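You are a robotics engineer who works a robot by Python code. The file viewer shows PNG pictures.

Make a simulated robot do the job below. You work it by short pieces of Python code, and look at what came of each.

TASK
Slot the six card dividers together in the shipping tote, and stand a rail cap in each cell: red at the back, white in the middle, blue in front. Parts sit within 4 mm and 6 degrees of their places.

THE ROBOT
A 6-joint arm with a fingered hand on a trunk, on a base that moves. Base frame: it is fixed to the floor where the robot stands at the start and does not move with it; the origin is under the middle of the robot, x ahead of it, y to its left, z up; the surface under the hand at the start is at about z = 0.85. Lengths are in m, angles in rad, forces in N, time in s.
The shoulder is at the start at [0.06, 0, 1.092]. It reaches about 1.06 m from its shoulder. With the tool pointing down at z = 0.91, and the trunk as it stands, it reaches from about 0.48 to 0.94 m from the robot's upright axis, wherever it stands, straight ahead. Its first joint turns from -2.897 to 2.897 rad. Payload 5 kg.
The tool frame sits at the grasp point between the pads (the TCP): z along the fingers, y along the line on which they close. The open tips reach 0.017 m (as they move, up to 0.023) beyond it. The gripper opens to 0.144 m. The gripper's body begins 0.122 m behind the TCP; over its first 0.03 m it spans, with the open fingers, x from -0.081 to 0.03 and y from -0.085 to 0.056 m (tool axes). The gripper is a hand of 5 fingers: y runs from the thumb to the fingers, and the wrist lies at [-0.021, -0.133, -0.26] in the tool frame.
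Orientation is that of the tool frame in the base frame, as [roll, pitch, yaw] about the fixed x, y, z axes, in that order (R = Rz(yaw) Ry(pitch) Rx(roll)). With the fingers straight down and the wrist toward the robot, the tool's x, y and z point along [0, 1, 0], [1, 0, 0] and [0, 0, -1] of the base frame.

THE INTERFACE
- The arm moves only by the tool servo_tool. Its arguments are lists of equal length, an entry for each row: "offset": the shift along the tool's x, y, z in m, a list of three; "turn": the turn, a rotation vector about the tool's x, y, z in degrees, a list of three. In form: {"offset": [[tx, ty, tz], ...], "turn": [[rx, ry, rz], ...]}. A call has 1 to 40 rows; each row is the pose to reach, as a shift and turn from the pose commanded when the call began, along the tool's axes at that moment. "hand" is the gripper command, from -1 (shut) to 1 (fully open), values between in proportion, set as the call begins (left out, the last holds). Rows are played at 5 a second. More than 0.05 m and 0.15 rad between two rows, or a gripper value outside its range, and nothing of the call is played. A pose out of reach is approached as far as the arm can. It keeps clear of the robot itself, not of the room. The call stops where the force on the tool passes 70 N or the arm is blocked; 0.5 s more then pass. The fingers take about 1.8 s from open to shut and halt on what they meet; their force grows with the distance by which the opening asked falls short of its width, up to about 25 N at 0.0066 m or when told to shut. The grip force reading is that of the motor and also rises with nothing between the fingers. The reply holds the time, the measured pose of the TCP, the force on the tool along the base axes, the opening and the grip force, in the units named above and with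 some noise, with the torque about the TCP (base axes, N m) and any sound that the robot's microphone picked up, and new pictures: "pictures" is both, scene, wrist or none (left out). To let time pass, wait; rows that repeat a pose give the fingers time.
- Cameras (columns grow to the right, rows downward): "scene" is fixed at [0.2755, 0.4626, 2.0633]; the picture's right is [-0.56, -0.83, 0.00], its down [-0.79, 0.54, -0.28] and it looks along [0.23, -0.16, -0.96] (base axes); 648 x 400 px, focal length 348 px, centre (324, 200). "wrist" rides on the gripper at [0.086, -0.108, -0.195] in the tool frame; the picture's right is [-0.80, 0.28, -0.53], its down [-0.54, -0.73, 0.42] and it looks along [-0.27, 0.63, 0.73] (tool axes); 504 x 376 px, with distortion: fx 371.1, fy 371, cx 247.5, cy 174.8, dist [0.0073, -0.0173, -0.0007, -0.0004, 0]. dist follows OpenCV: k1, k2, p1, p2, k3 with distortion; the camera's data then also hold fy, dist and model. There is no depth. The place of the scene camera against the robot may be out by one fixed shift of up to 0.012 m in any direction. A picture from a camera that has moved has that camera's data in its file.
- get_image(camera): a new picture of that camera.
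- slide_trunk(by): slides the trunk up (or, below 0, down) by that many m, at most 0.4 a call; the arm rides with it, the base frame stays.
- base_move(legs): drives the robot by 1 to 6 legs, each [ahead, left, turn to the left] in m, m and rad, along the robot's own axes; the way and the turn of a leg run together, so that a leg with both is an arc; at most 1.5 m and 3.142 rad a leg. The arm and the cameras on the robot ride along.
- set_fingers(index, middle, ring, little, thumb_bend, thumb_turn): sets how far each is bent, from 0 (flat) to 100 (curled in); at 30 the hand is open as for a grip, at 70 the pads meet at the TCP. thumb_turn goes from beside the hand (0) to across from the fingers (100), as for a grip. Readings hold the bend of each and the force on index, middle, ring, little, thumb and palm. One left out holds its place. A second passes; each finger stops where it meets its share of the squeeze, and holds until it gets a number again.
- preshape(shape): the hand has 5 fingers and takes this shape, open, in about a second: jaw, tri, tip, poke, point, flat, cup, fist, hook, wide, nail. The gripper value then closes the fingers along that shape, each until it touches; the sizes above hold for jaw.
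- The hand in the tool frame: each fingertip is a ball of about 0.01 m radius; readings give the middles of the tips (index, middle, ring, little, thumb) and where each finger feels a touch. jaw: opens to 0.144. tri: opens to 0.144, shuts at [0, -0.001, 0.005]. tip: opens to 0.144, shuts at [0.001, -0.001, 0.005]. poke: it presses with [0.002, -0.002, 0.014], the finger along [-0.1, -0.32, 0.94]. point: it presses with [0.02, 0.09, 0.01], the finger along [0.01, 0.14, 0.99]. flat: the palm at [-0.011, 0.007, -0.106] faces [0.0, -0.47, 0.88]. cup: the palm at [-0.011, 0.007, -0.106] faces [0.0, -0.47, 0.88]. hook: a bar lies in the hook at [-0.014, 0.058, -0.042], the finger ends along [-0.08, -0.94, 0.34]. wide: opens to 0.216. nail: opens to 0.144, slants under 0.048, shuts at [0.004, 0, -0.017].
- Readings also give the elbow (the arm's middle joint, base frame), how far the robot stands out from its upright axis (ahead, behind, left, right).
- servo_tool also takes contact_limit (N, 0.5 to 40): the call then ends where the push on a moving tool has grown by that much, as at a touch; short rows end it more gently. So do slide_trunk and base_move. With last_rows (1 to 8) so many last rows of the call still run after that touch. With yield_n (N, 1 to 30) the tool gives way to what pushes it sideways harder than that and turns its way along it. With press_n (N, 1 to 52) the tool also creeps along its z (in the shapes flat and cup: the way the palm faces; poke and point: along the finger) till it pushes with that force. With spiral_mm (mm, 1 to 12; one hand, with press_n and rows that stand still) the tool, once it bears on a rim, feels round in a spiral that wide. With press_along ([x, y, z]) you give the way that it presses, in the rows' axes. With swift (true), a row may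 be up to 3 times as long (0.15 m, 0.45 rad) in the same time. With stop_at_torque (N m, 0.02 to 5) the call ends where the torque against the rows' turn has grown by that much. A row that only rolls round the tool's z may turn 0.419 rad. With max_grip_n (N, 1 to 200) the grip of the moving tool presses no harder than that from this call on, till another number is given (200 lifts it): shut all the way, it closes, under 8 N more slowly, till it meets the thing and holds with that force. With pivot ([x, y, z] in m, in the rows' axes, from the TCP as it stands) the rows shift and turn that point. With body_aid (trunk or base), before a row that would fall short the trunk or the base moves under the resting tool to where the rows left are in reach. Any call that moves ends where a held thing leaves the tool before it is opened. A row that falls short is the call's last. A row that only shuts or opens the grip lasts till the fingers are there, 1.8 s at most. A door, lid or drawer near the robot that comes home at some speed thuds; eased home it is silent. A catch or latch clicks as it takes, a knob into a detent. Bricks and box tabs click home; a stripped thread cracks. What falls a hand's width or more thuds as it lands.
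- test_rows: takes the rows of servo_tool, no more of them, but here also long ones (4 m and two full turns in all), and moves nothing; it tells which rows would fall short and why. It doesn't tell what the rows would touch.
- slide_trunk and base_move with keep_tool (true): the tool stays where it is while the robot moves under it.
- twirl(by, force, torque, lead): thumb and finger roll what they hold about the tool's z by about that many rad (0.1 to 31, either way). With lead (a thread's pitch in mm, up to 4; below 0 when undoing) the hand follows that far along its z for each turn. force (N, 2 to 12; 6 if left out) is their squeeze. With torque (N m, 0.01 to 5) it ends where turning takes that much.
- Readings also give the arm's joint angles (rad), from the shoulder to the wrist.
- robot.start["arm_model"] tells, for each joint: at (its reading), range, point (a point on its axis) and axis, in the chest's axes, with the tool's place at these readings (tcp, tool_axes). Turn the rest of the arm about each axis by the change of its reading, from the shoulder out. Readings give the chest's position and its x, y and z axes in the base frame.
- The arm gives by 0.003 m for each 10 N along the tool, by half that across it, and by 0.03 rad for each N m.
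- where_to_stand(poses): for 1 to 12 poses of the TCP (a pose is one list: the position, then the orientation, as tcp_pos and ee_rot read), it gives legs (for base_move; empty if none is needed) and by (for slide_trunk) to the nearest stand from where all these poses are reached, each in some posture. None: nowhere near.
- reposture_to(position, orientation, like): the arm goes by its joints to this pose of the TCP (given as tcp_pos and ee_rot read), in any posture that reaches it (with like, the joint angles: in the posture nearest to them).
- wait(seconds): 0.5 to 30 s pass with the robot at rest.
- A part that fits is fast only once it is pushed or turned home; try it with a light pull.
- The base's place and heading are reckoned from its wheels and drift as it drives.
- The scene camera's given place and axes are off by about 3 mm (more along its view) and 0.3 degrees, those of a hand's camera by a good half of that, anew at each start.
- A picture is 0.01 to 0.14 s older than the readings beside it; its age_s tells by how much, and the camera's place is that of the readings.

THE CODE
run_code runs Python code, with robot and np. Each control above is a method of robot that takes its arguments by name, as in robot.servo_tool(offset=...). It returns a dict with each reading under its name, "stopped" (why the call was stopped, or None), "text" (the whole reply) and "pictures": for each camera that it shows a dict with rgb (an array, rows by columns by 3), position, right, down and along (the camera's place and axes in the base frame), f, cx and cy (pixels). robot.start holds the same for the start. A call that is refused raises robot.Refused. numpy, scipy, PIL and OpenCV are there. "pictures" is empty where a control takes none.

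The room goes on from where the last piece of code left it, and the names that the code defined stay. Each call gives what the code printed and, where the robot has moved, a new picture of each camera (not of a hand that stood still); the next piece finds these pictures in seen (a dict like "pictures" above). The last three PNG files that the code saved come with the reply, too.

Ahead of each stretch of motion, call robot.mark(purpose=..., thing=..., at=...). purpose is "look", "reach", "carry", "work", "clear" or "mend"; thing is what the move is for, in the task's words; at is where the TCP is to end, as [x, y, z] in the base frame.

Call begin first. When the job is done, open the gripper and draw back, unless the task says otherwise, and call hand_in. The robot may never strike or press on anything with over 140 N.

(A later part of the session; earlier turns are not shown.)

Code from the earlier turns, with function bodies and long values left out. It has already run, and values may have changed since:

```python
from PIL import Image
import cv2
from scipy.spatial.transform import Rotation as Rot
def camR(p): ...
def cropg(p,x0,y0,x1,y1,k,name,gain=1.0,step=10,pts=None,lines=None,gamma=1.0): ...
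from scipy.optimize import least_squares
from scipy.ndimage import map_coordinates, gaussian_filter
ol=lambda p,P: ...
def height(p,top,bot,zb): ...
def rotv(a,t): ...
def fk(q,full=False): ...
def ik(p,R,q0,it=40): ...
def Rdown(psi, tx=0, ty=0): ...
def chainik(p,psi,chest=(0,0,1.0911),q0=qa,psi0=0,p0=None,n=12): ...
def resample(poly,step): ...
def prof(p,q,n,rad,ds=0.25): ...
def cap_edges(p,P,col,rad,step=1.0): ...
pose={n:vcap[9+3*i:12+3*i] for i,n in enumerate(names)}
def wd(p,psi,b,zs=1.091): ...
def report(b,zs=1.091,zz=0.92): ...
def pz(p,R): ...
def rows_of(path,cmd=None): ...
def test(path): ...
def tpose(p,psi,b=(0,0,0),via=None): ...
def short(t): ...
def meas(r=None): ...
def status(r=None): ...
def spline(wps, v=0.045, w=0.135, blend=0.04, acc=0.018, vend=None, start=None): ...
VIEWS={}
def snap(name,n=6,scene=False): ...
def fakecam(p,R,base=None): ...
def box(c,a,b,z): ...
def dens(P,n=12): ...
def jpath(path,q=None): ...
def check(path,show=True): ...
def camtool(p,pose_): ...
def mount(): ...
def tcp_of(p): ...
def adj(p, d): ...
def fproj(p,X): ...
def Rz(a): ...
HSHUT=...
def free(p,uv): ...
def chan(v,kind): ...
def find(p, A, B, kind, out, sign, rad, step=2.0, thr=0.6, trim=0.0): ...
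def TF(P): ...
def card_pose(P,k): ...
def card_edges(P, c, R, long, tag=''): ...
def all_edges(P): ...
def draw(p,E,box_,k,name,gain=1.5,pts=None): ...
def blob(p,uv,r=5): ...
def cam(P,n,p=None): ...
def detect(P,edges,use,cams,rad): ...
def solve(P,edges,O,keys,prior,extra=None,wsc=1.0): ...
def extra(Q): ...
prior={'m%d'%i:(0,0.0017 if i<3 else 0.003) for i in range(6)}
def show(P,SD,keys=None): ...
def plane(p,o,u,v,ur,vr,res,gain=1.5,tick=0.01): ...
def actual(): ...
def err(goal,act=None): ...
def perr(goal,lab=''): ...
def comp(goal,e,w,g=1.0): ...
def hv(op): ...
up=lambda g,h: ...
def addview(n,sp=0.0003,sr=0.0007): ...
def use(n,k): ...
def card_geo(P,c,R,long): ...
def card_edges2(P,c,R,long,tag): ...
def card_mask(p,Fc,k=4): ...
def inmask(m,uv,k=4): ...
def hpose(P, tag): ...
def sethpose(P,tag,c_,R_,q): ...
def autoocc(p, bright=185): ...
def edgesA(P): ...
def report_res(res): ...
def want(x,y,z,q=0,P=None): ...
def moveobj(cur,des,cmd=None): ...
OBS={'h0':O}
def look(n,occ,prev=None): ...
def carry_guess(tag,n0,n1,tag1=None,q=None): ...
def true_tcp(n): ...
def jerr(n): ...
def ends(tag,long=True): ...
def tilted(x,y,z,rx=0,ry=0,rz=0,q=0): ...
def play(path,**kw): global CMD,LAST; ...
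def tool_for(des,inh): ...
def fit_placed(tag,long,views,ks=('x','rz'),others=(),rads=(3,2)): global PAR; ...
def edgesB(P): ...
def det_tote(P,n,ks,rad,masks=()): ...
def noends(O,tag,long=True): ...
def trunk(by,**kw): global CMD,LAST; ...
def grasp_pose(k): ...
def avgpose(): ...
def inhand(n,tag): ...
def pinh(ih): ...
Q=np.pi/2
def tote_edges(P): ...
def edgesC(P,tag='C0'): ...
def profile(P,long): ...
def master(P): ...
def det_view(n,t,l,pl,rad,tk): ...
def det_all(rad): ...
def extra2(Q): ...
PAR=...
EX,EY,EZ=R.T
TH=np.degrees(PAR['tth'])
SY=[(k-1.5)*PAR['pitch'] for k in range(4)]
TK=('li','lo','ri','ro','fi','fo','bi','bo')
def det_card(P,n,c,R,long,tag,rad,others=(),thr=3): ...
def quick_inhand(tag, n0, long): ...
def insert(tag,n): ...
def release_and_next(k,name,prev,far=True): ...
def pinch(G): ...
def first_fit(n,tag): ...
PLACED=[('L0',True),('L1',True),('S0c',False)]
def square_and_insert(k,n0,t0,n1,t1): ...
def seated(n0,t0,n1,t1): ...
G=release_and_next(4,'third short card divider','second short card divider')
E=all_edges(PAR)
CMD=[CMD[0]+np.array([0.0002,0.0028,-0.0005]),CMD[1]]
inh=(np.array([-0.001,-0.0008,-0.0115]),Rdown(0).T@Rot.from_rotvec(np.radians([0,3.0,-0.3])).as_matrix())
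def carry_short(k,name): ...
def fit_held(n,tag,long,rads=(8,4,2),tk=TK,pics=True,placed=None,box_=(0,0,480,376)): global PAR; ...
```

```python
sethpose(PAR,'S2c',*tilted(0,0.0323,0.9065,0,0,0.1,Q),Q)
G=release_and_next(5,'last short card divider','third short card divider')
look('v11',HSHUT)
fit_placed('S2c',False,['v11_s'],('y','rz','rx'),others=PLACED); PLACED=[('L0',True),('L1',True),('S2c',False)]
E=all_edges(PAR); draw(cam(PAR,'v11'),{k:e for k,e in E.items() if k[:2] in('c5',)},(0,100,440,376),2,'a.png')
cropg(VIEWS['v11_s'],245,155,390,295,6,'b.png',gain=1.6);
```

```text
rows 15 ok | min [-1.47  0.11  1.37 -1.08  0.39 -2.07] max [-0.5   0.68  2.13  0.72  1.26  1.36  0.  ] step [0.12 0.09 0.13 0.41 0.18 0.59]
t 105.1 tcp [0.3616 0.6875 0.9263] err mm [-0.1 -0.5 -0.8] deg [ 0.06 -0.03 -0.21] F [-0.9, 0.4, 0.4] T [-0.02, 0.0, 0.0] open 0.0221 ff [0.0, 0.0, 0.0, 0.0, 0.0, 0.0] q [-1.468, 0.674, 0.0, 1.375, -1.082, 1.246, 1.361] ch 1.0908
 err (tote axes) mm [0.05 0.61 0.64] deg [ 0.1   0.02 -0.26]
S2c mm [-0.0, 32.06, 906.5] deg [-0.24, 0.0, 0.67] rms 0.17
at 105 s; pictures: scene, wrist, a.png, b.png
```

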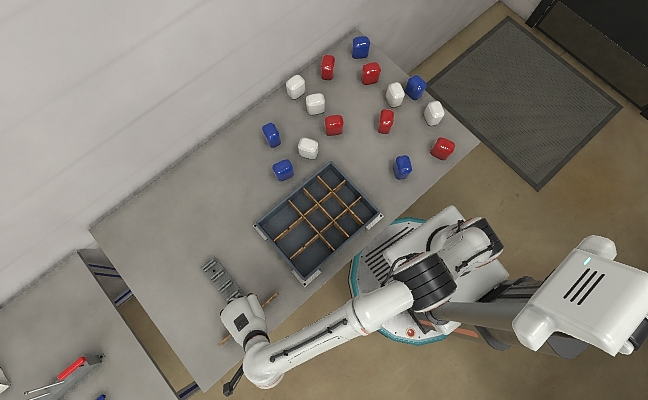

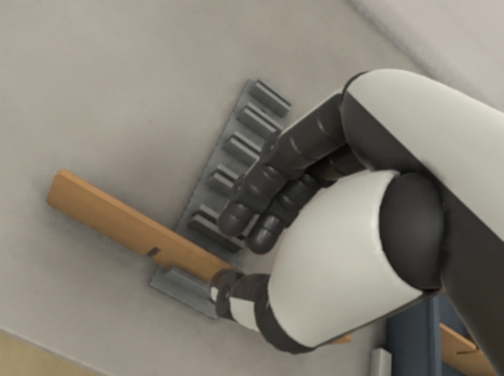

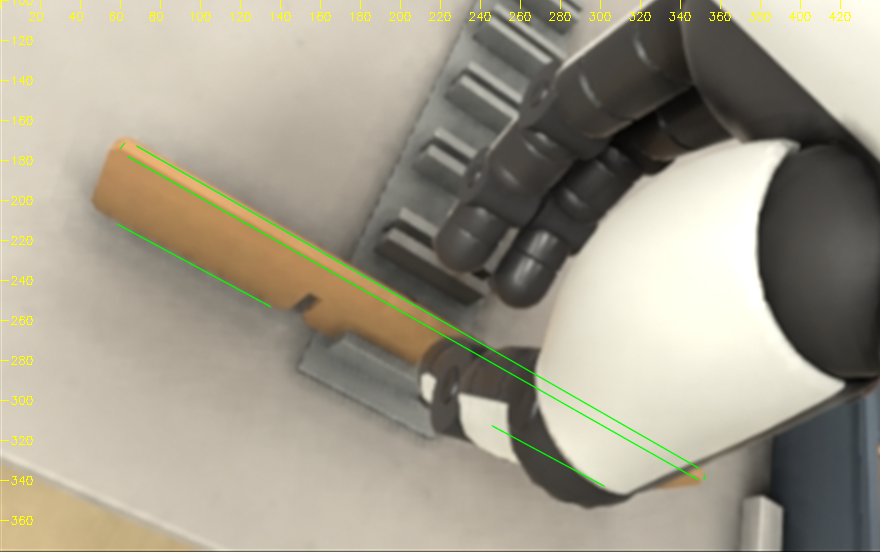

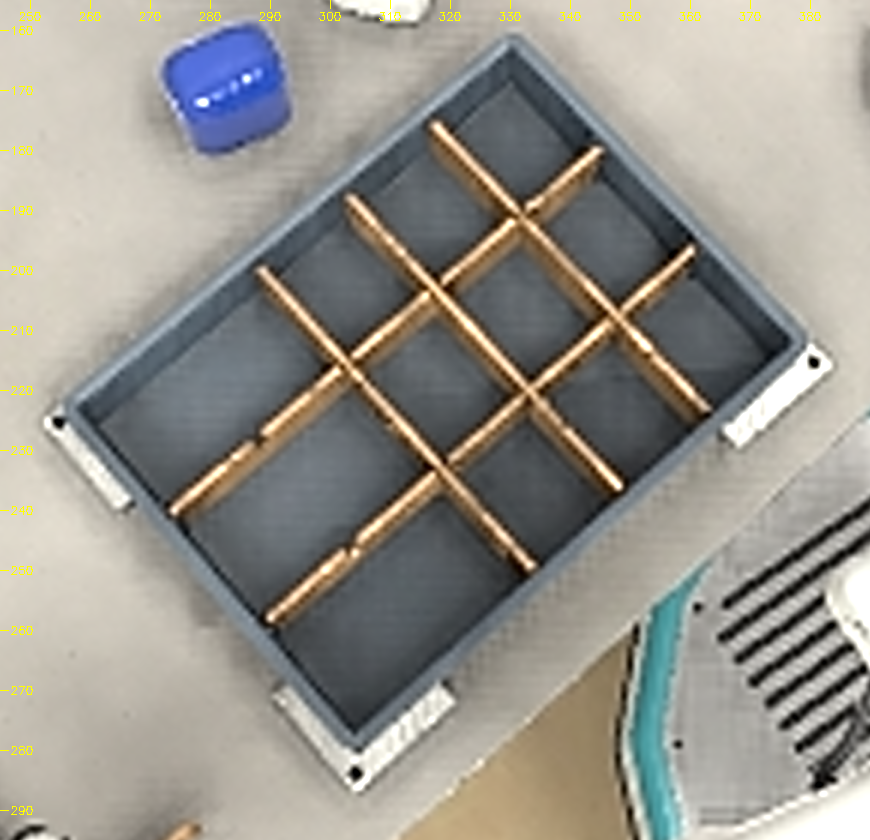

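```python
G=(G[0]+EX*0.0008+EY*0.0005,G[1])
pinch(G)
if carry_short(3,'last short card divider'): first_fit('m0v','F0')
```

```text
err (tote axes) mm [-0.21 -0.22  0.39] deg [-0.08  0.2   0.43]
t 107.8 tcp [0.3628 0.6873 0.8971] err mm [ 0.4 -1.2  0.9] deg [-0.12  0.02  0.24] F [-0.5, 1.1, -0.6] T [-0.02, -0.02, 0.03] open 0.0013 ff [10.1, 11.9, 0.0, 0.1, 21.9, 0.0] q [-1.464, 0.707, 0.0, 1.398, -1.084, 1.185, 1.414] ch 1.0908
[[0.0118, 0.0084, 0.0048], [-0.0127, 0.007, 0.006], [-0.0363, -0.0113, -0.0836], [-0.0513, -0.0098, -0.0923], [0.0004, -0.0107, 0.0034]]
rows 18 ok | min [-1.46  0.15  1.35 -1.08  0.45 -1.96] max [-0.62  0.7   2.05  0.68  1.3   1.4   0.  ] step [0.09 0.09 0.11 0.33 0.17 0.45]
t 112.0 tcp [0.4932 0.4217 0.9617] err mm [ 2.2 -1.6 -0.9] deg [-0.09 -0.12  0.06] F [-0.2, 0.3, 0.2] T [-0.01, -0.01, 0.01] open 0.0012 ff [10.9, 11.6, 0.1, 0.0, 22.7, 0.0] q [-0.62, 0.171, 0.0, 2.049, 0.681, 0.922, -1.965] ch 1.0903
F0 mm [1.98, 98.33, 972.59] deg [-0.32, -0.13, -3.64] sd [0.18, 0.26, 0.21, 2.51, 2.24, 1.55] rms 0.21 cam [1.01, 0.36, -0.84, 4.25, -0.85, -0.01]
    {'L0x': 40.4, 'L0y': -1.1, 'L0ry': 0.1, 'L0rz': 0.2, 'L1x': -40.5, 'L1y': -0.9, 'L1ry': -0.0, 'L1rz': 2.7, 'S2cy': 32.8, 'S2crx': 16.1, 'S2crz': 9.7}
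[[-116.3  105.6  922.7]
 [-116.4  105.8  972.3]
 [ 120.5   90.5  923.3]
 [ 120.4   90.8  972.9]]
in hand [ -0.6  -1.1 -10.1] [-0.21  3.41 -4.01]
at 112 s; pictures: scene, wrist, a.png
```

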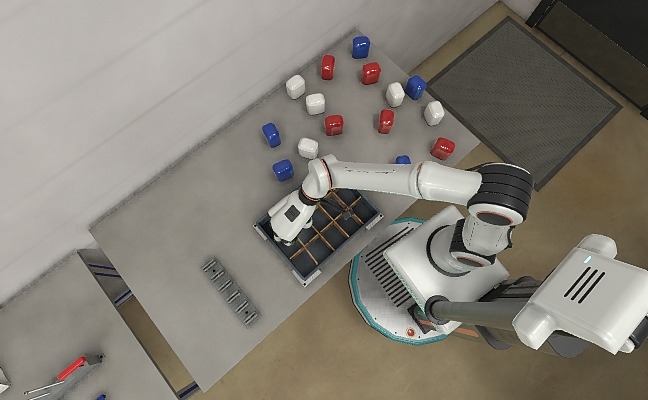

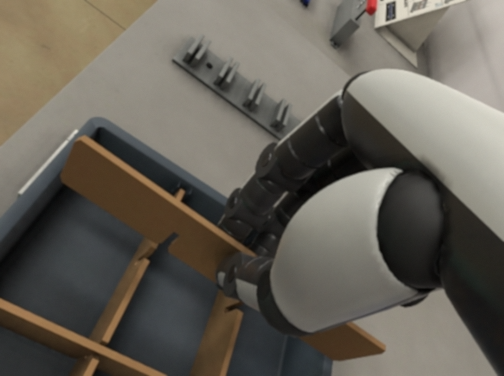

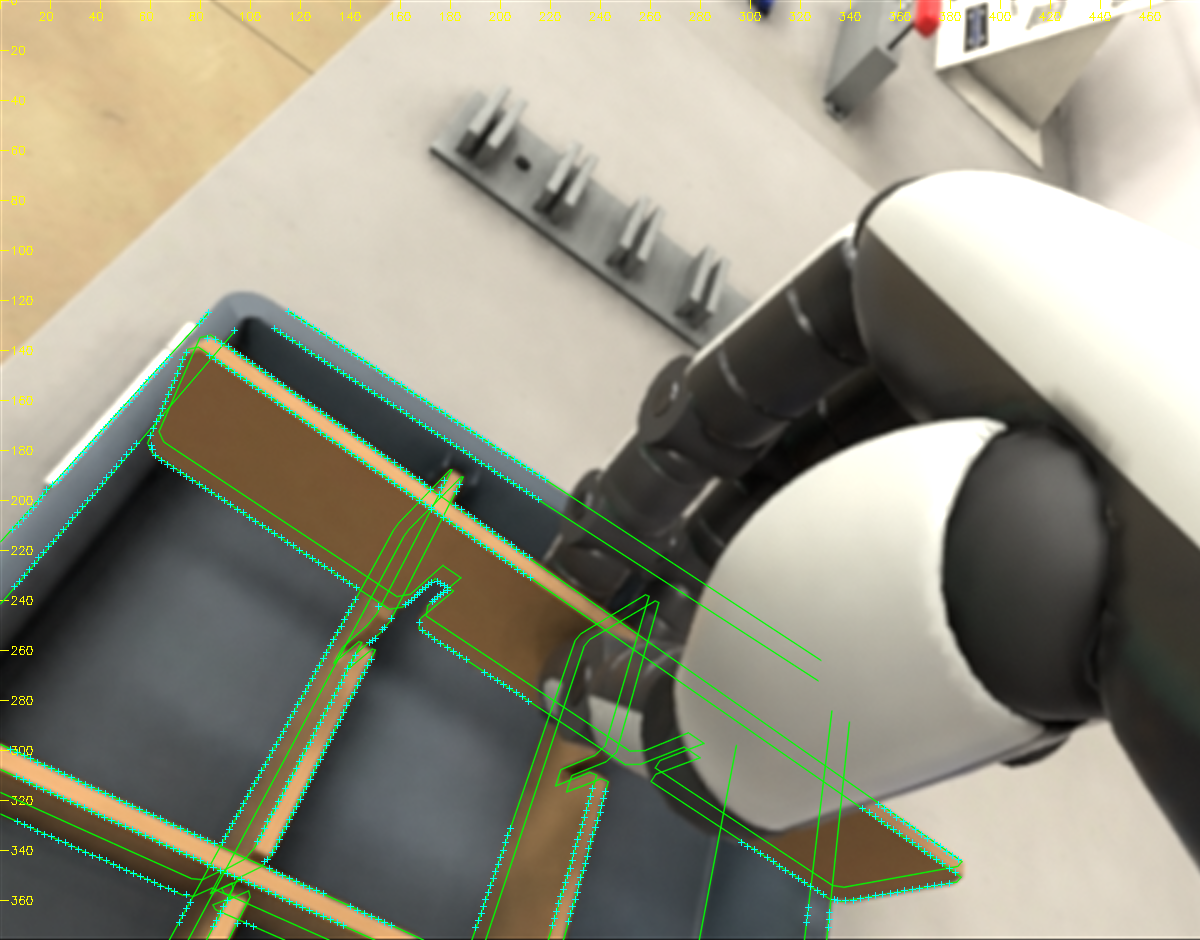

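```python
if square_and_insert(3,'m0v','F0','m1v','F1'): seated('m1v','F1','m2v','F2')
```

```text
t 113.2 tcp [0.4891 0.422  0.9549] err mm [ 0.3 -1.6 -0.6] deg [ 0.2  -0.25  0.09] F [0.3, 0.3, -0.7] T [0.0, 0.0, -0.01] open 0.0011 ff [11.0, 11.8, 0.1, 0.0, 22.8, 0.0] q [-0.613, 0.201, 0.0, 2.035, 0.679, 0.967, -2.051] ch 1.0903
F1 mm [-0.64, 99.39, 964.69] deg [-0.11, -0.36, -0.12] sd [0.17, 0.24, 0.21, 2.41, 2.3, 1.57] rms 0.22 cam [0.2, -0.1, 0.29, 1.55, -1.2, -0.47]
    {'L0x': 40.4, 'L0y': -1.1, 'L0ry': 0.3, 'L0rz': 0.5, 'L1x': -40.6, 'L1y': -0.7, 'L1ry': -0.5, 'L1rz': 1.9, 'S2cy': 32.9, 'S2crx': 14.5, 'S2crz': 8.5}
[[-118.9   99.5  914.3]
 [-119.3   99.6  963.9]
 [ 118.3   99.1  915.8]
 [ 118.    99.1  965.4]]
xb,yb -0.3 0.18 True
shift px 0.67
t 115.0 tcp [0.4896 0.4227 0.9392] err mm [ 0.8 -0.9 -0.3] deg [ 0.11 -0.09 -0.03] F [0.3, 0.8, 0.1] T [0.0, -0.01, 0.04] open 0.0008 ff [11.3, 12.1, 0.0, 0.0, 23.1, 0.0] q [-0.613, 0.199, 0.0, 2.035, 0.677, 0.969, -2.047] ch 1.0738
t 118.2 tcp [0.4895 0.4228 0.8969] err mm [ 0.7 -0.8  0.6] deg [ 0.11 -0.09 -0.03] F [0.6, 0.6, -0.3] T [0.01, -0.04, -0.03] open 0.0 ff [10.4, 13.7, 0.0, 0.0, 23.6, 0.1] q [-0.613, 0.201, 0.0, 2.032, 0.677, 0.969, -2.046] ch 1.0303
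F2 mm [-0.72, 99.19, 906.98] deg [-0.07, 0.45, 1.78] sd [0.15, 0.24, 0.23, 2.83, 2.55, 1.91] rms 0.22 cam [2.14, 0.22, 0.09, 1.69, -5.93, 1.43]
    {'L0x': 40.6, 'L0y': -1.1, 'L0ry': 5.9, 'L0rz': 0.7, 'L1x': -40.5, 'L1y': -0.7, 'L1ry': 1.7, 'L1rz': 2.7, 'S2cy': 32.6, 'S2crx': 8.4, 'S2crz': 7.3}
[[-119.7   95.4  858.3]
 [-119.3   95.5  907.9]
 [ 117.4  102.8  856.4]
 [ 117.8  102.9  906. ]]
at 118 s; pictures: scene, wrist, a.png
```

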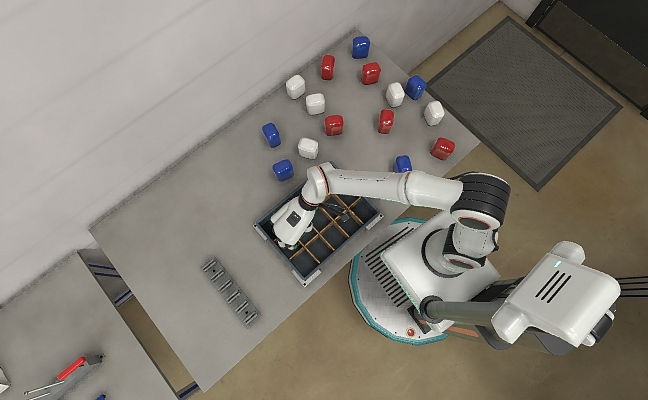

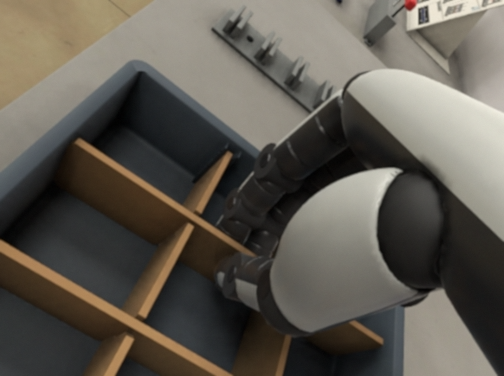

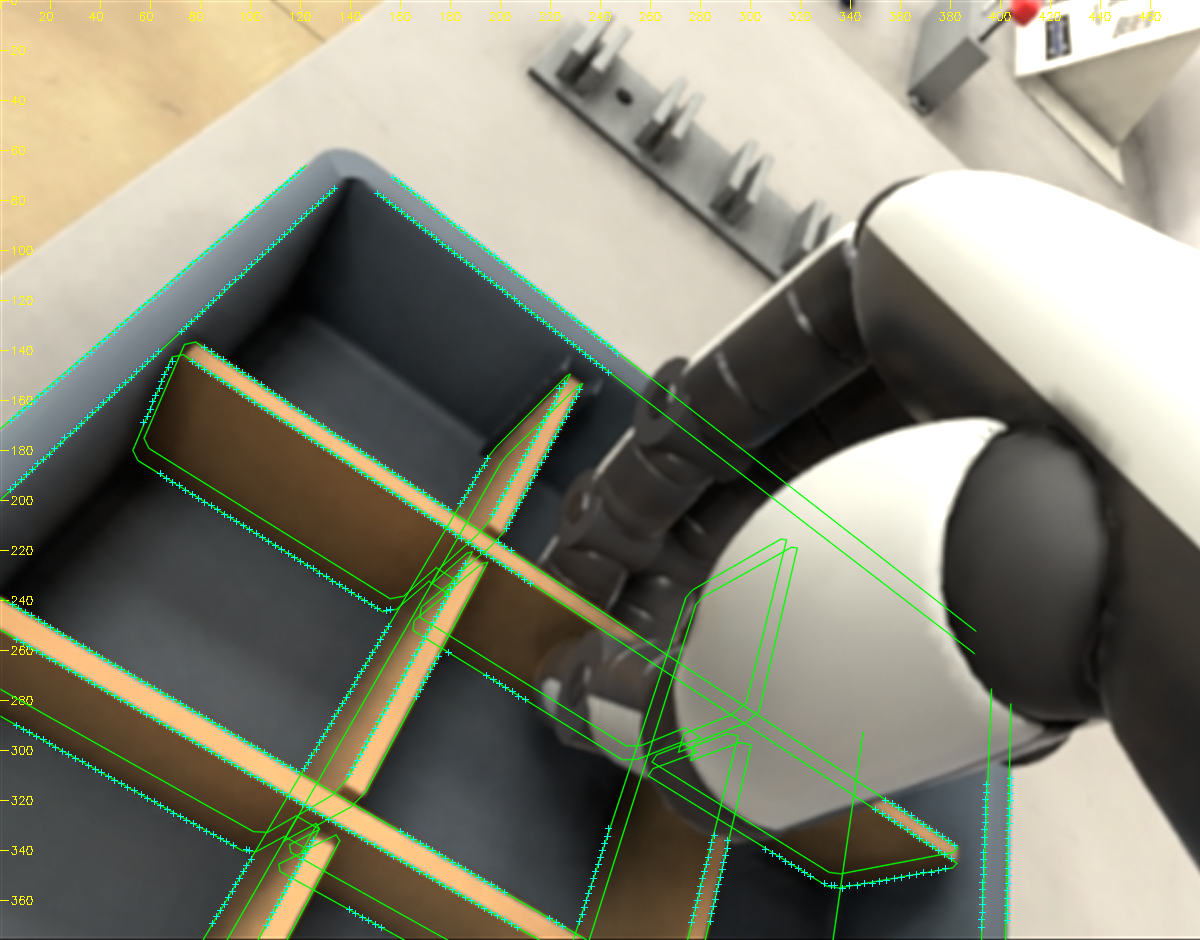

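```python
g=(CMD[0]+EY*0.0004+[0,0,0.0003],Rz(np.radians(-1.7))@CMD[1])
play([g]); status()
robot.mark(purpose='clear',thing='last short card divider',at=up(CMD,0.06)[0].tolist())
play([CMD],hand=hv(0.02)); trunk(0.06); status()
look('n0',HSHUT,'m1v')
sethpose(PAR,'S3c',*tilted(0,0.0995,0.9065,0,0,0.1,Q),Q)
PLACED=[('L0',True),('L1',True),('S2c',False)]
fit_held('n0','S3c',False,rads=(6,4,2.5))
cropg(VIEWS['i1'],235,30,375,145,8,'b.png',gain=1.6)
cropg(VIEWS['v2'],80,15,240,180,7,'c.png',gain=1.2);
```

```text
t 118.9 tcp [0.49   0.4217 0.8954] err mm [ 1.2 -2.3 -1.2] deg [ 0.02 -0.29  0.18] F [1.2, -0.6, 0.0] T [-0.02, -0.05, 0.02] open 0.0 ff [9.7, 14.3, 0.0, 0.1, 24.2, 0.0] q [-0.616, 0.188, 0.0, 2.047, 0.691, 0.942, -2.021] ch 1.0304
t 121.7 tcp [0.4906 0.424  0.9564] err mm [ 1.8  0.  -0.2] deg [ 0.   -0.17  0.18] F [-0.9, -0.8, 0.5] T [-0.01, -0.01, 0.0] open 0.0209 ff [0.1, 0.0, 0.0, 0.0, 0.0, 0.1] q [-0.618, 0.19, 0.0, 2.046, 0.691, 0.942, -2.021] ch 1.0905
S3c mm [-0.44, 99.29, 906.85] deg [0.94, 0.78, 0.84] sd [0.17, 0.22, 0.33, 3.02, 3.54, 1.93] rms 0.21 cam [2.45, 0.93, -0.01, 2.47, -1.61, 2.09]
    {'L0x': 40.3, 'L0y': -1.1, 'L0ry': 0.1, 'L0rz': 0.4, 'L1x': -40.7, 'L1y': -0.7, 'L1ry': 1.4, 'L1rz': 2.4, 'S2cy': 32.8, 'S2crx': 9.9, 'S2crz': 8.3}
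at 122 s; pictures: scene, wrist, a.png, b.png, c.png
```

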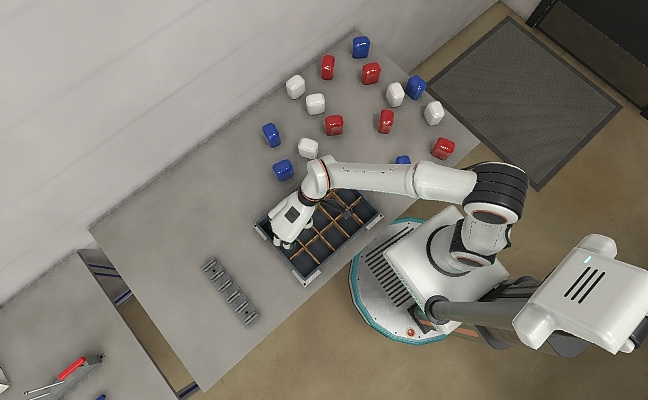

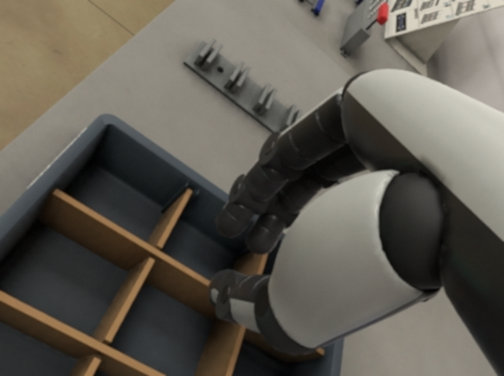

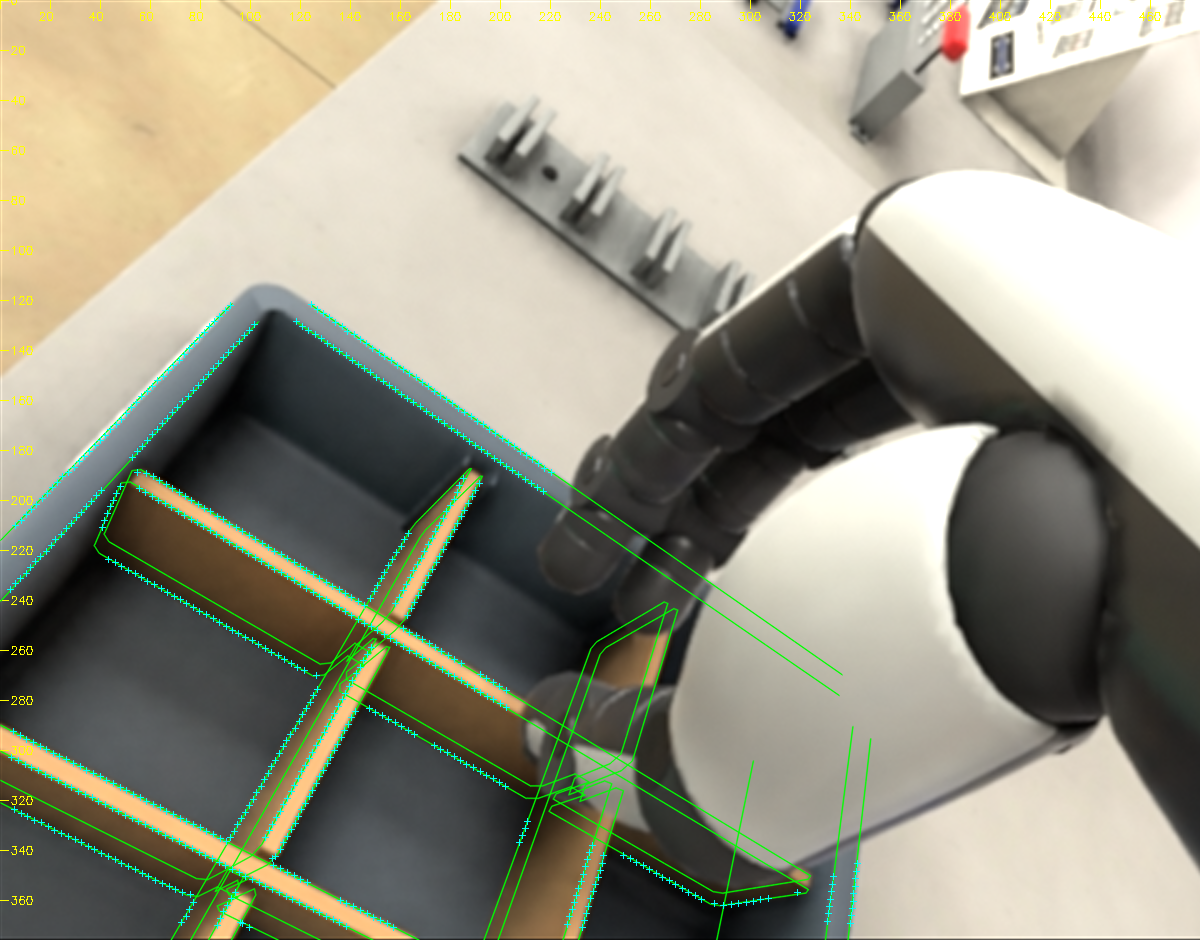

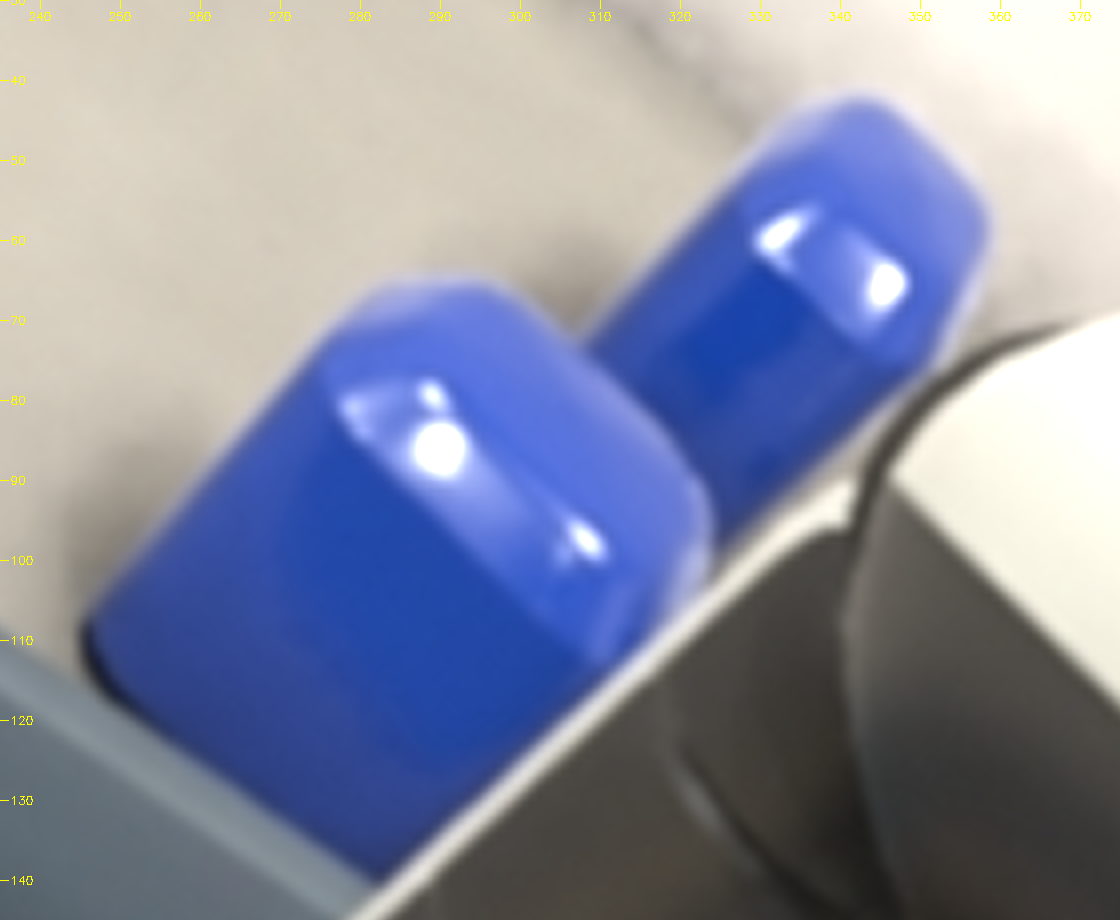

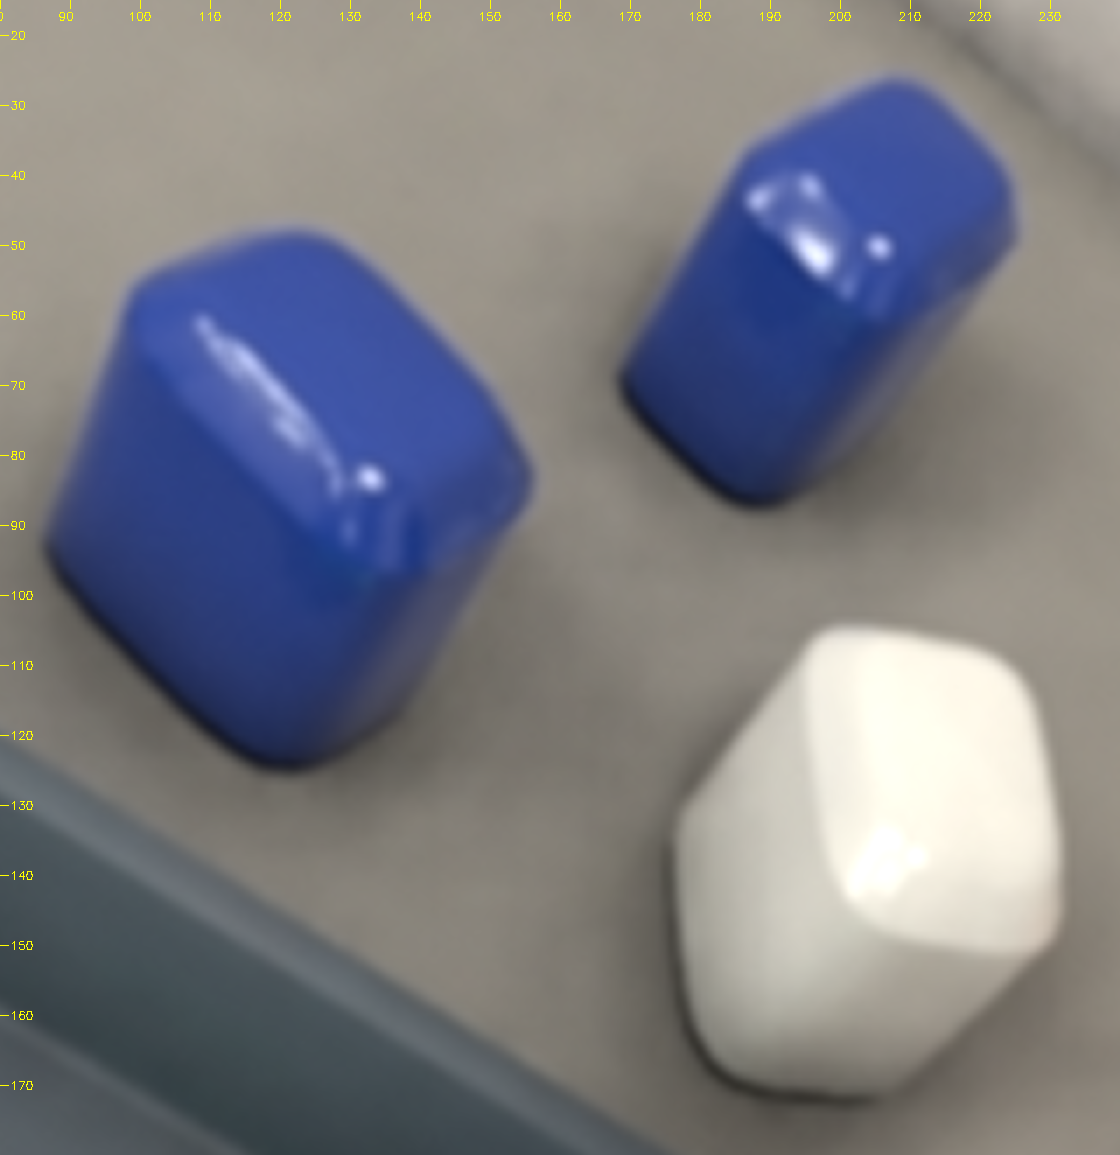

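```python
SH=dict(a=0.0325,b=0.023,n=4.5,H1=0.064,H=0.074,i1=0.006,i2=0.014,hm=0.8,z0=0.8535)
TT=np.linspace(0,2*np.pi,48,endpoint=False)
def cap_local(S):
    def ring(ins,z):
        a,b=S['a']-ins,S['b']-ins; c,s=np.cos(TT),np.sin(TT); r=(np.abs(c)**S['n']+np.abs(s)**S['n'])**(-1/S['n'])
        return np.c_[a*r*c,b*r*s,np.full(len(TT),z)]
    return np.vstack([ring(0.0015,0),ring(0,0.002),ring(0,S['H1']),ring(S['i1'],S['H1']+S['hm']*(S['H']-S['H1'])),ring(S['i2'],S['H'])])
def capP(x,y,yaw,S=None,z=None):
    S=S or SH; return cap_local(S)@Rz(yaw).T+[x,y,S['z0'] if z is None else z]
def hull_eq(uv): 
    h=cv2.convexHull(uv.astype(np.float32),returnPoints=False)[:,0]; P=uv[h]; d=np.roll(P,-1,0)-P; L=np.linalg.norm(d,axis=1); k=L>1e-6
    n=np.c_[d[k,1],-d[k,0]]/L[k,None]; P=P[k]; n*=np.sign(np.sum(n*(P-uv.mean(0)),1))[:,None]; return P,n
def sdist(uv,q):
    P,n=hull_eq(uv); return (q@n.T-np.sum(P*n,1)).max(1)
def cap_det(p,P,col,rad,occ_hulls=(),step=None):
    c=(P-p['position'])@camR(p)
    if (c[:,2]<0.05).any() or (np.hypot(c[:,0],c[:,1])>1.2*c[:,2]).all(): return np.zeros((0,2))
    wr='dist' in p; uv=fproj(p,P); q,n=resample(hull_eq(uv)[0],step or (3.0 if wr else 1.0))
    ok=free(p,q)
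    for h in occ_hulls: ok&=sdist(h,q)>(3 if wr else 1.5)
    q,n=q[ok],n[ok]
    if len(q)<3: return np.zeros((0,2))
    s,v=prof(p,q,n,rad,0.2)
    if col=='w': ch=v.mean(2); thr=2.5
    elif col=='r': ch=v[...,0]-(v[...,1]+v[...,2])/2; thr=4
    else: ch=v[...,2]-(v[...,1]+v[...,0])/2; thr=4
    g=gaussian_filter(-np.gradient(ch,axis=1)/0.2,(0,2.0),mode='nearest'); i=g.argmax(1); ok=(i>0)&(i<len(s)-1)&(g.max(1)>thr)
    return (q+n*s[i][:,None])[ok]
addview('v1',0.0012,0.003)
for n in ['i0','i1','i2','i3','h0','h1','h3']: pass
cpose={n:np.array(v)+[-0.001,-0.002,0] for n,v in pose.items()}
CV=['S0','v1','v2','h1','i1','i2','i3']
def tote_hull(p):
    c,R=TF(PAR); A=PAR['tA']+PAR['tw'];B=PAR['tB']+PAR['tw']
    X=np.array([c+R@[i*A,j*B,z] for i in(-1,1) for j in(-1,1) for z in (0.855,PAR['zr'])]); X=X[(X-c)@R[:,0]>0]; X=np.vstack([X,X-R[:,0]*0.06])
    X=np.vstack([X[i]+np.linspace(0,1,12)[:,None]*(X[j]-X[i]) for i in range(len(X)) for j in range(i)])
    cc=(X-p['position'])@camR(p); X=X[(cc[:,2]>0.05)&(np.hypot(cc[:,0],cc[:,1])<1.2*cc[:,2])]
    return fproj(p,X) if len(X)>10 else None
def vis(p,P):
    c=(P.mean(0)-p['position'])@camR(p); return c[2]>0.1 and np.hypot(c[0],c[1])<0.9*c[2]
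def det_caps(views,poses,rad,names=None):
    O=[]
    for vn in views:
        p=cam(PAR,vn); Ps={n:capP(*v) for n,v in poses.items()}; Hs={n:fproj(p,P) for n,P in Ps.items() if vis(p,P)}
        th=tote_hull(p) if 'dist' in p else None
        for n in Hs:
            if names and n not in names: continue
            d=np.linalg.norm(Ps[n].mean(0)-p['position'])
            oc=[Hs[m] for m in Hs if m!=n and (np.linalg.norm(Ps[m].mean(0)-p['position'])<d or m[0]==n[0])]+([th] if th is not None else [])
            e=cap_det(p,Ps[n],n[0],rad*(1 if 'dist' in p else 0.45),oc)
            if len(e)>6: O.append((vn,n,e))
    return O
shk=['a','b','n','H1','H','i1','i2','z0']
def fit_caps(O,shape=True):
    global SH,cpose
    ns=sorted({o[1] for o in O}); vk=['v1_%d'%i for i in range(6)]
    x0=np.r_[[SH[k] for k in shk],[PAR[k] for k in vk],np.concatenate([cpose[n] for n in ns])]
    C0={vn:cam(PAR,vn) for vn in {o[0] for o in O}}
    def F(v):
        S=dict(SH); S.update(zip(shk,v[:8])); Q_=dict(PAR); Q_.update(zip(vk,v[8:14])); C=dict(C0); C['v1']=cam(Q_,'v1'); L=cap_local(S)
        out=[v[8:11]/0.0012,v[11:14]/0.003,[(S['z0']-0.8535)/0.001,(S['i2']-0.014)/0.002]]
        for vn,n,e in O:
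            x,y,a=v[14+3*ns.index(n):17+3*ns.index(n)]
            out.append(sdist(fproj(C[vn],L@Rz(a).T+[x,y,S['z0']]),e)/(0.6 if vn!='S0' else 0.35)*np.sqrt(min(1,15/len(e))))
        return np.concatenate(out)
    sc=np.r_[[.001,.001,.3,.001,.001,.001,.001,.001],[.001]*6,[.001,.001,.03]*len(ns)]
    r=least_squares(F,x0,x_scale=sc,loss='soft_l1',f_scale=0.7,max_nfev=25)
    SH.update(zip(shk,r.x[:8])); PAR.update(zip(vk,r.x[8:14]))
    for i,n in enumerate(ns): cpose[n]=r.x[14+3*i:17+3*i]
    return r
for rad in (5,3,2.5):
    O=det_caps(CV,cpose,rad); r=fit_caps(O); print({k:round(float(v)*(1e3 if k not in('n','hm') else 1),2) for k,v in SH.items()},np.std(r.fun))
for n in cpose: print(n,cpose[n][:2].round(4),np.round(np.degrees(cpose[n][2])%180,1),[(o[0],len(o[2])) for o in O if o[1]==n])
def olc(p,P):
    h=hull_eq(fproj(p,P))[0]; return np.vstack([h,h[:1]])
def drawcaps(vn,box_,k,name,poses=None,gain=1.3,pts=None):
    p=cam(PAR,vn); return cropg(p,*box_,k,name,gain=gain,step=20,lines=[olc(p,capP(*v)) for v in (poses or cpose).values() if vis(p,capP(*v))],pts=pts)
drawcaps('S0',(250,25,470,190),5,'a.png'); drawcaps('v2',(70,10,330,230),4.5,'b.png'); drawcaps('v1',(0,0,280,376),3,'c.png');
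```

```text
{'a': 32.78, 'b': 23.81, 'n': 4.27, 'H1': 64.08, 'H': 76.74, 'i1': 6.34, 'i2': 14.01, 'hm': 0.8, 'z0': 853.71} 0.5723236656431504
{'a': 32.84, 'b': 23.87, 'n': 4.22, 'H1': 63.98, 'H': 76.77, 'i1': 6.37, 'i2': 14.26, 'hm': 0.8, 'z0': 853.68} 0.5325141025226359
{'a': 32.85, 'b': 23.95, 'n': 4.19, 'H1': 63.9, 'H': 76.81, 'i1': 6.51, 'i2': 14.69, 'hm': 0.8, 'z0': 853.75} 0.517478522858588
b1 [0.7272 0.3272] 79.4 [('S0', 58), ('v2', 72), ('h1', 37), ('i1', 29), ('i2', 28), ('i3', 28)]
b2 [0.8691 0.2892] 172.7 [('S0', 56), ('v2', 57), ('h1', 22), ('i1', 26), ('i2', 27), ('i3', 31)]
b3 [ 0.4952 -0.0336] 156.9 [('S0', 61)]
b4 [ 0.7308 -0.2799] 6.6 [('S0', 60), ('v1', 57), ('v2', 28)]
b5 [ 0.9997 -0.2116] 60.7 [('S0', 62), ('v1', 47)]
r1 [0.774  0.0744] 64.7 [('S0', 62), ('v1', 34), ('v2', 27)]
r2 [ 0.6775 -0.0963] 139.8 [('S0', 57), ('v1', 67)]
r3 [ 0.4704 -0.2023] 28.3 [('S0', 63)]
r4 [ 0.8785 -0.173 ] 69.0 [('S0', 63), ('v1', 53)]
r5 [ 0.996  -0.0491] 138.9 [('S0', 53), ('v1', 52)]
w1 [0.7478 0.206 ] 39.9 [('S0', 68), ('v2', 65)]
w2 [0.8863 0.082 ] 71.2 [('S0', 67), ('v1', 47)]
w3 [0.9926 0.1043] 94.9 [('S0', 67), ('v1', 12), ('v2', 26), ('i3', 21)]
w4 [ 0.7484 -0.1945] 167.4 [('S0', 69), ('v1', 58), ('v2', 20)]
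w5 [ 0.6024 -0.2682] 163.6 [('S0', 70), ('v1', 67)]
at 122 s; pictures: a.png, b.png, c.png
```

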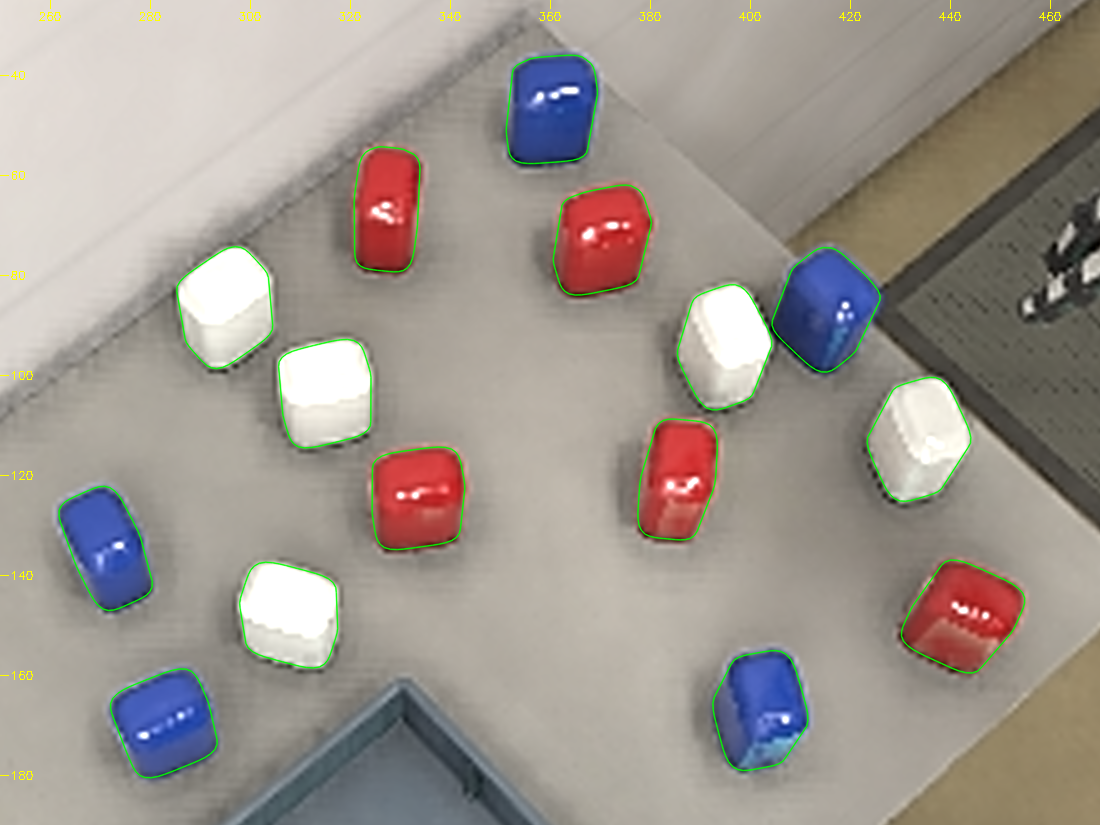

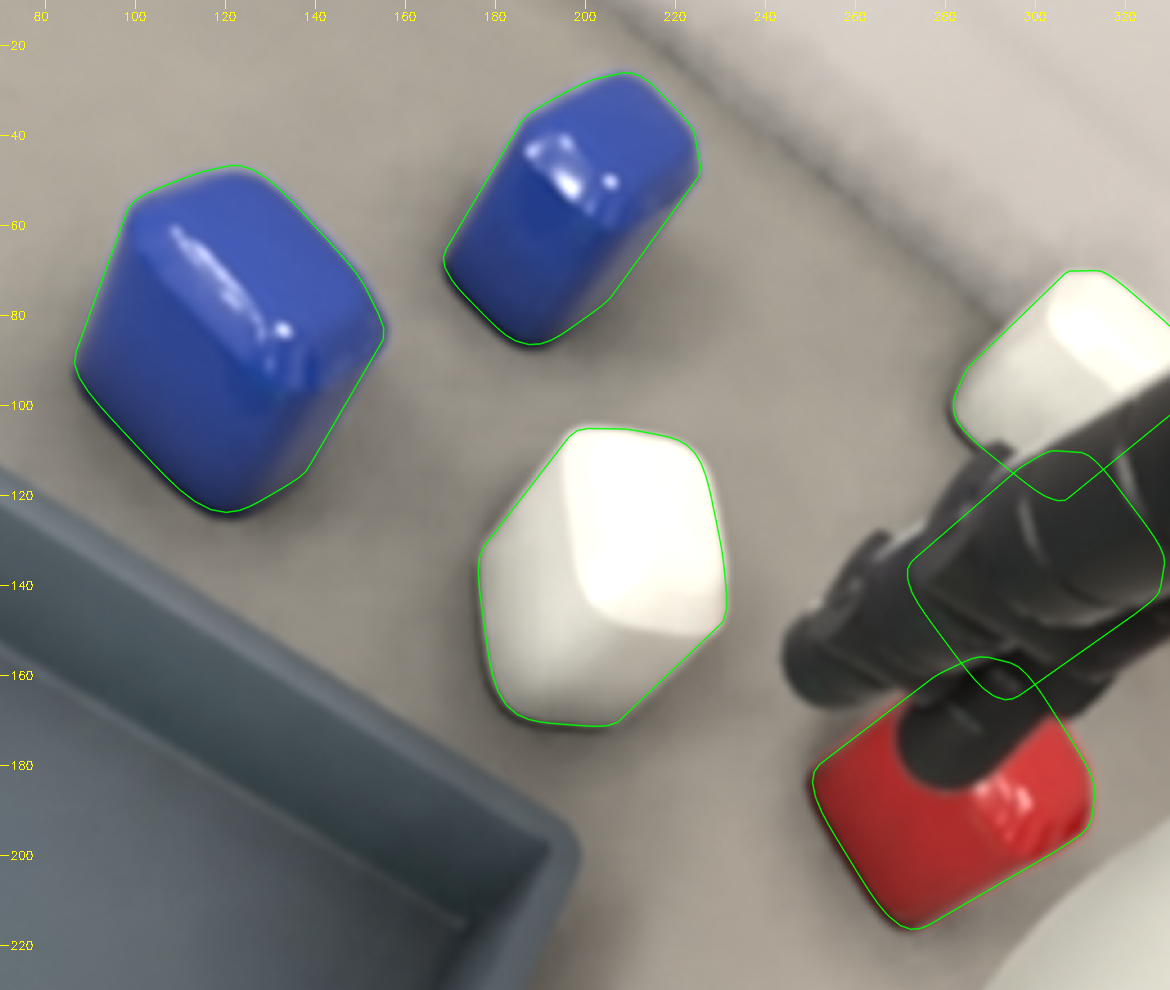

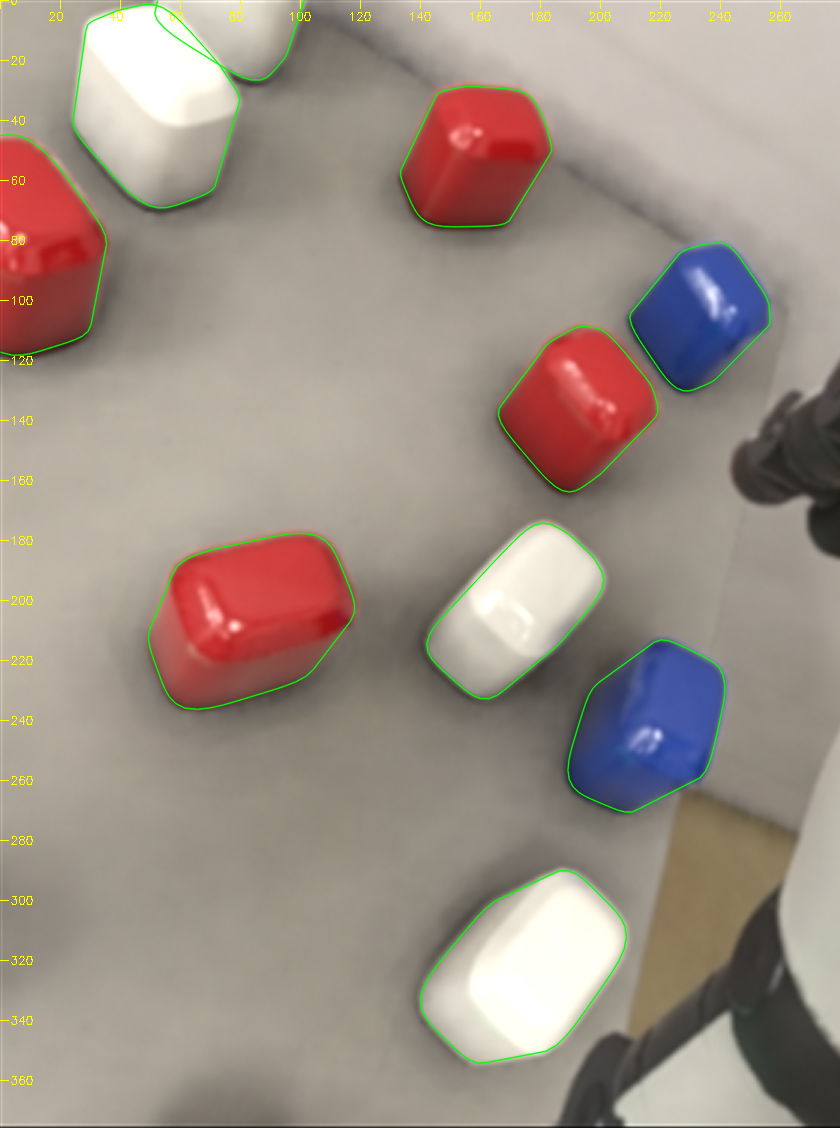

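```python
c,R=TF(PAR)
ims=[plane(cam(PAR,n),np.array([0,0,SH['z0']]),-EY,EX,(-0.45,0.45),(0.95,1.13),0.0007,gain=1.3,tick=0.02) for n in ('S0','v1','v2','v3')]
Image.fromarray(np.vstack(ims)).save('a.png')
def handplane(n,x):
    p=cam(PAR,n); a=true_tcp(n)
    return plane(p,a[0]+a[1][:,0]*x,a[1][:,1],-a[1][:,2],(-0.07,0.11),(-0.025,0.12),0.0003,gain=1.6)
Image.fromarray(np.hstack([handplane('v3',0.0125),handplane('v4',0.0125)])).save('b.png')
Image.fromarray(np.hstack([handplane('v3',0.0),handplane('v4',0.0)])).save('c.png')
for n in cpose: print(n,round(np.r_[cpose[n][:2],0]@EX,3),round(np.r_[cpose[n][:2],0]@EY,3))
```

```text
b1 0.763 0.231
b2 0.899 0.176
b3 0.487 -0.097
b4 0.689 -0.371
b5 0.964 -0.338
r1 0.777 -0.025
r2 0.66 -0.182
r3 0.441 -0.261
r4 0.849 -0.284
r5 0.981 -0.176
w1 0.768 0.109
w2 0.89 -0.032
w3 0.998 -0.024
w4 0.717 -0.289
w5 0.563 -0.343
at 122 s; pictures: a.png, b.png, c.png
```

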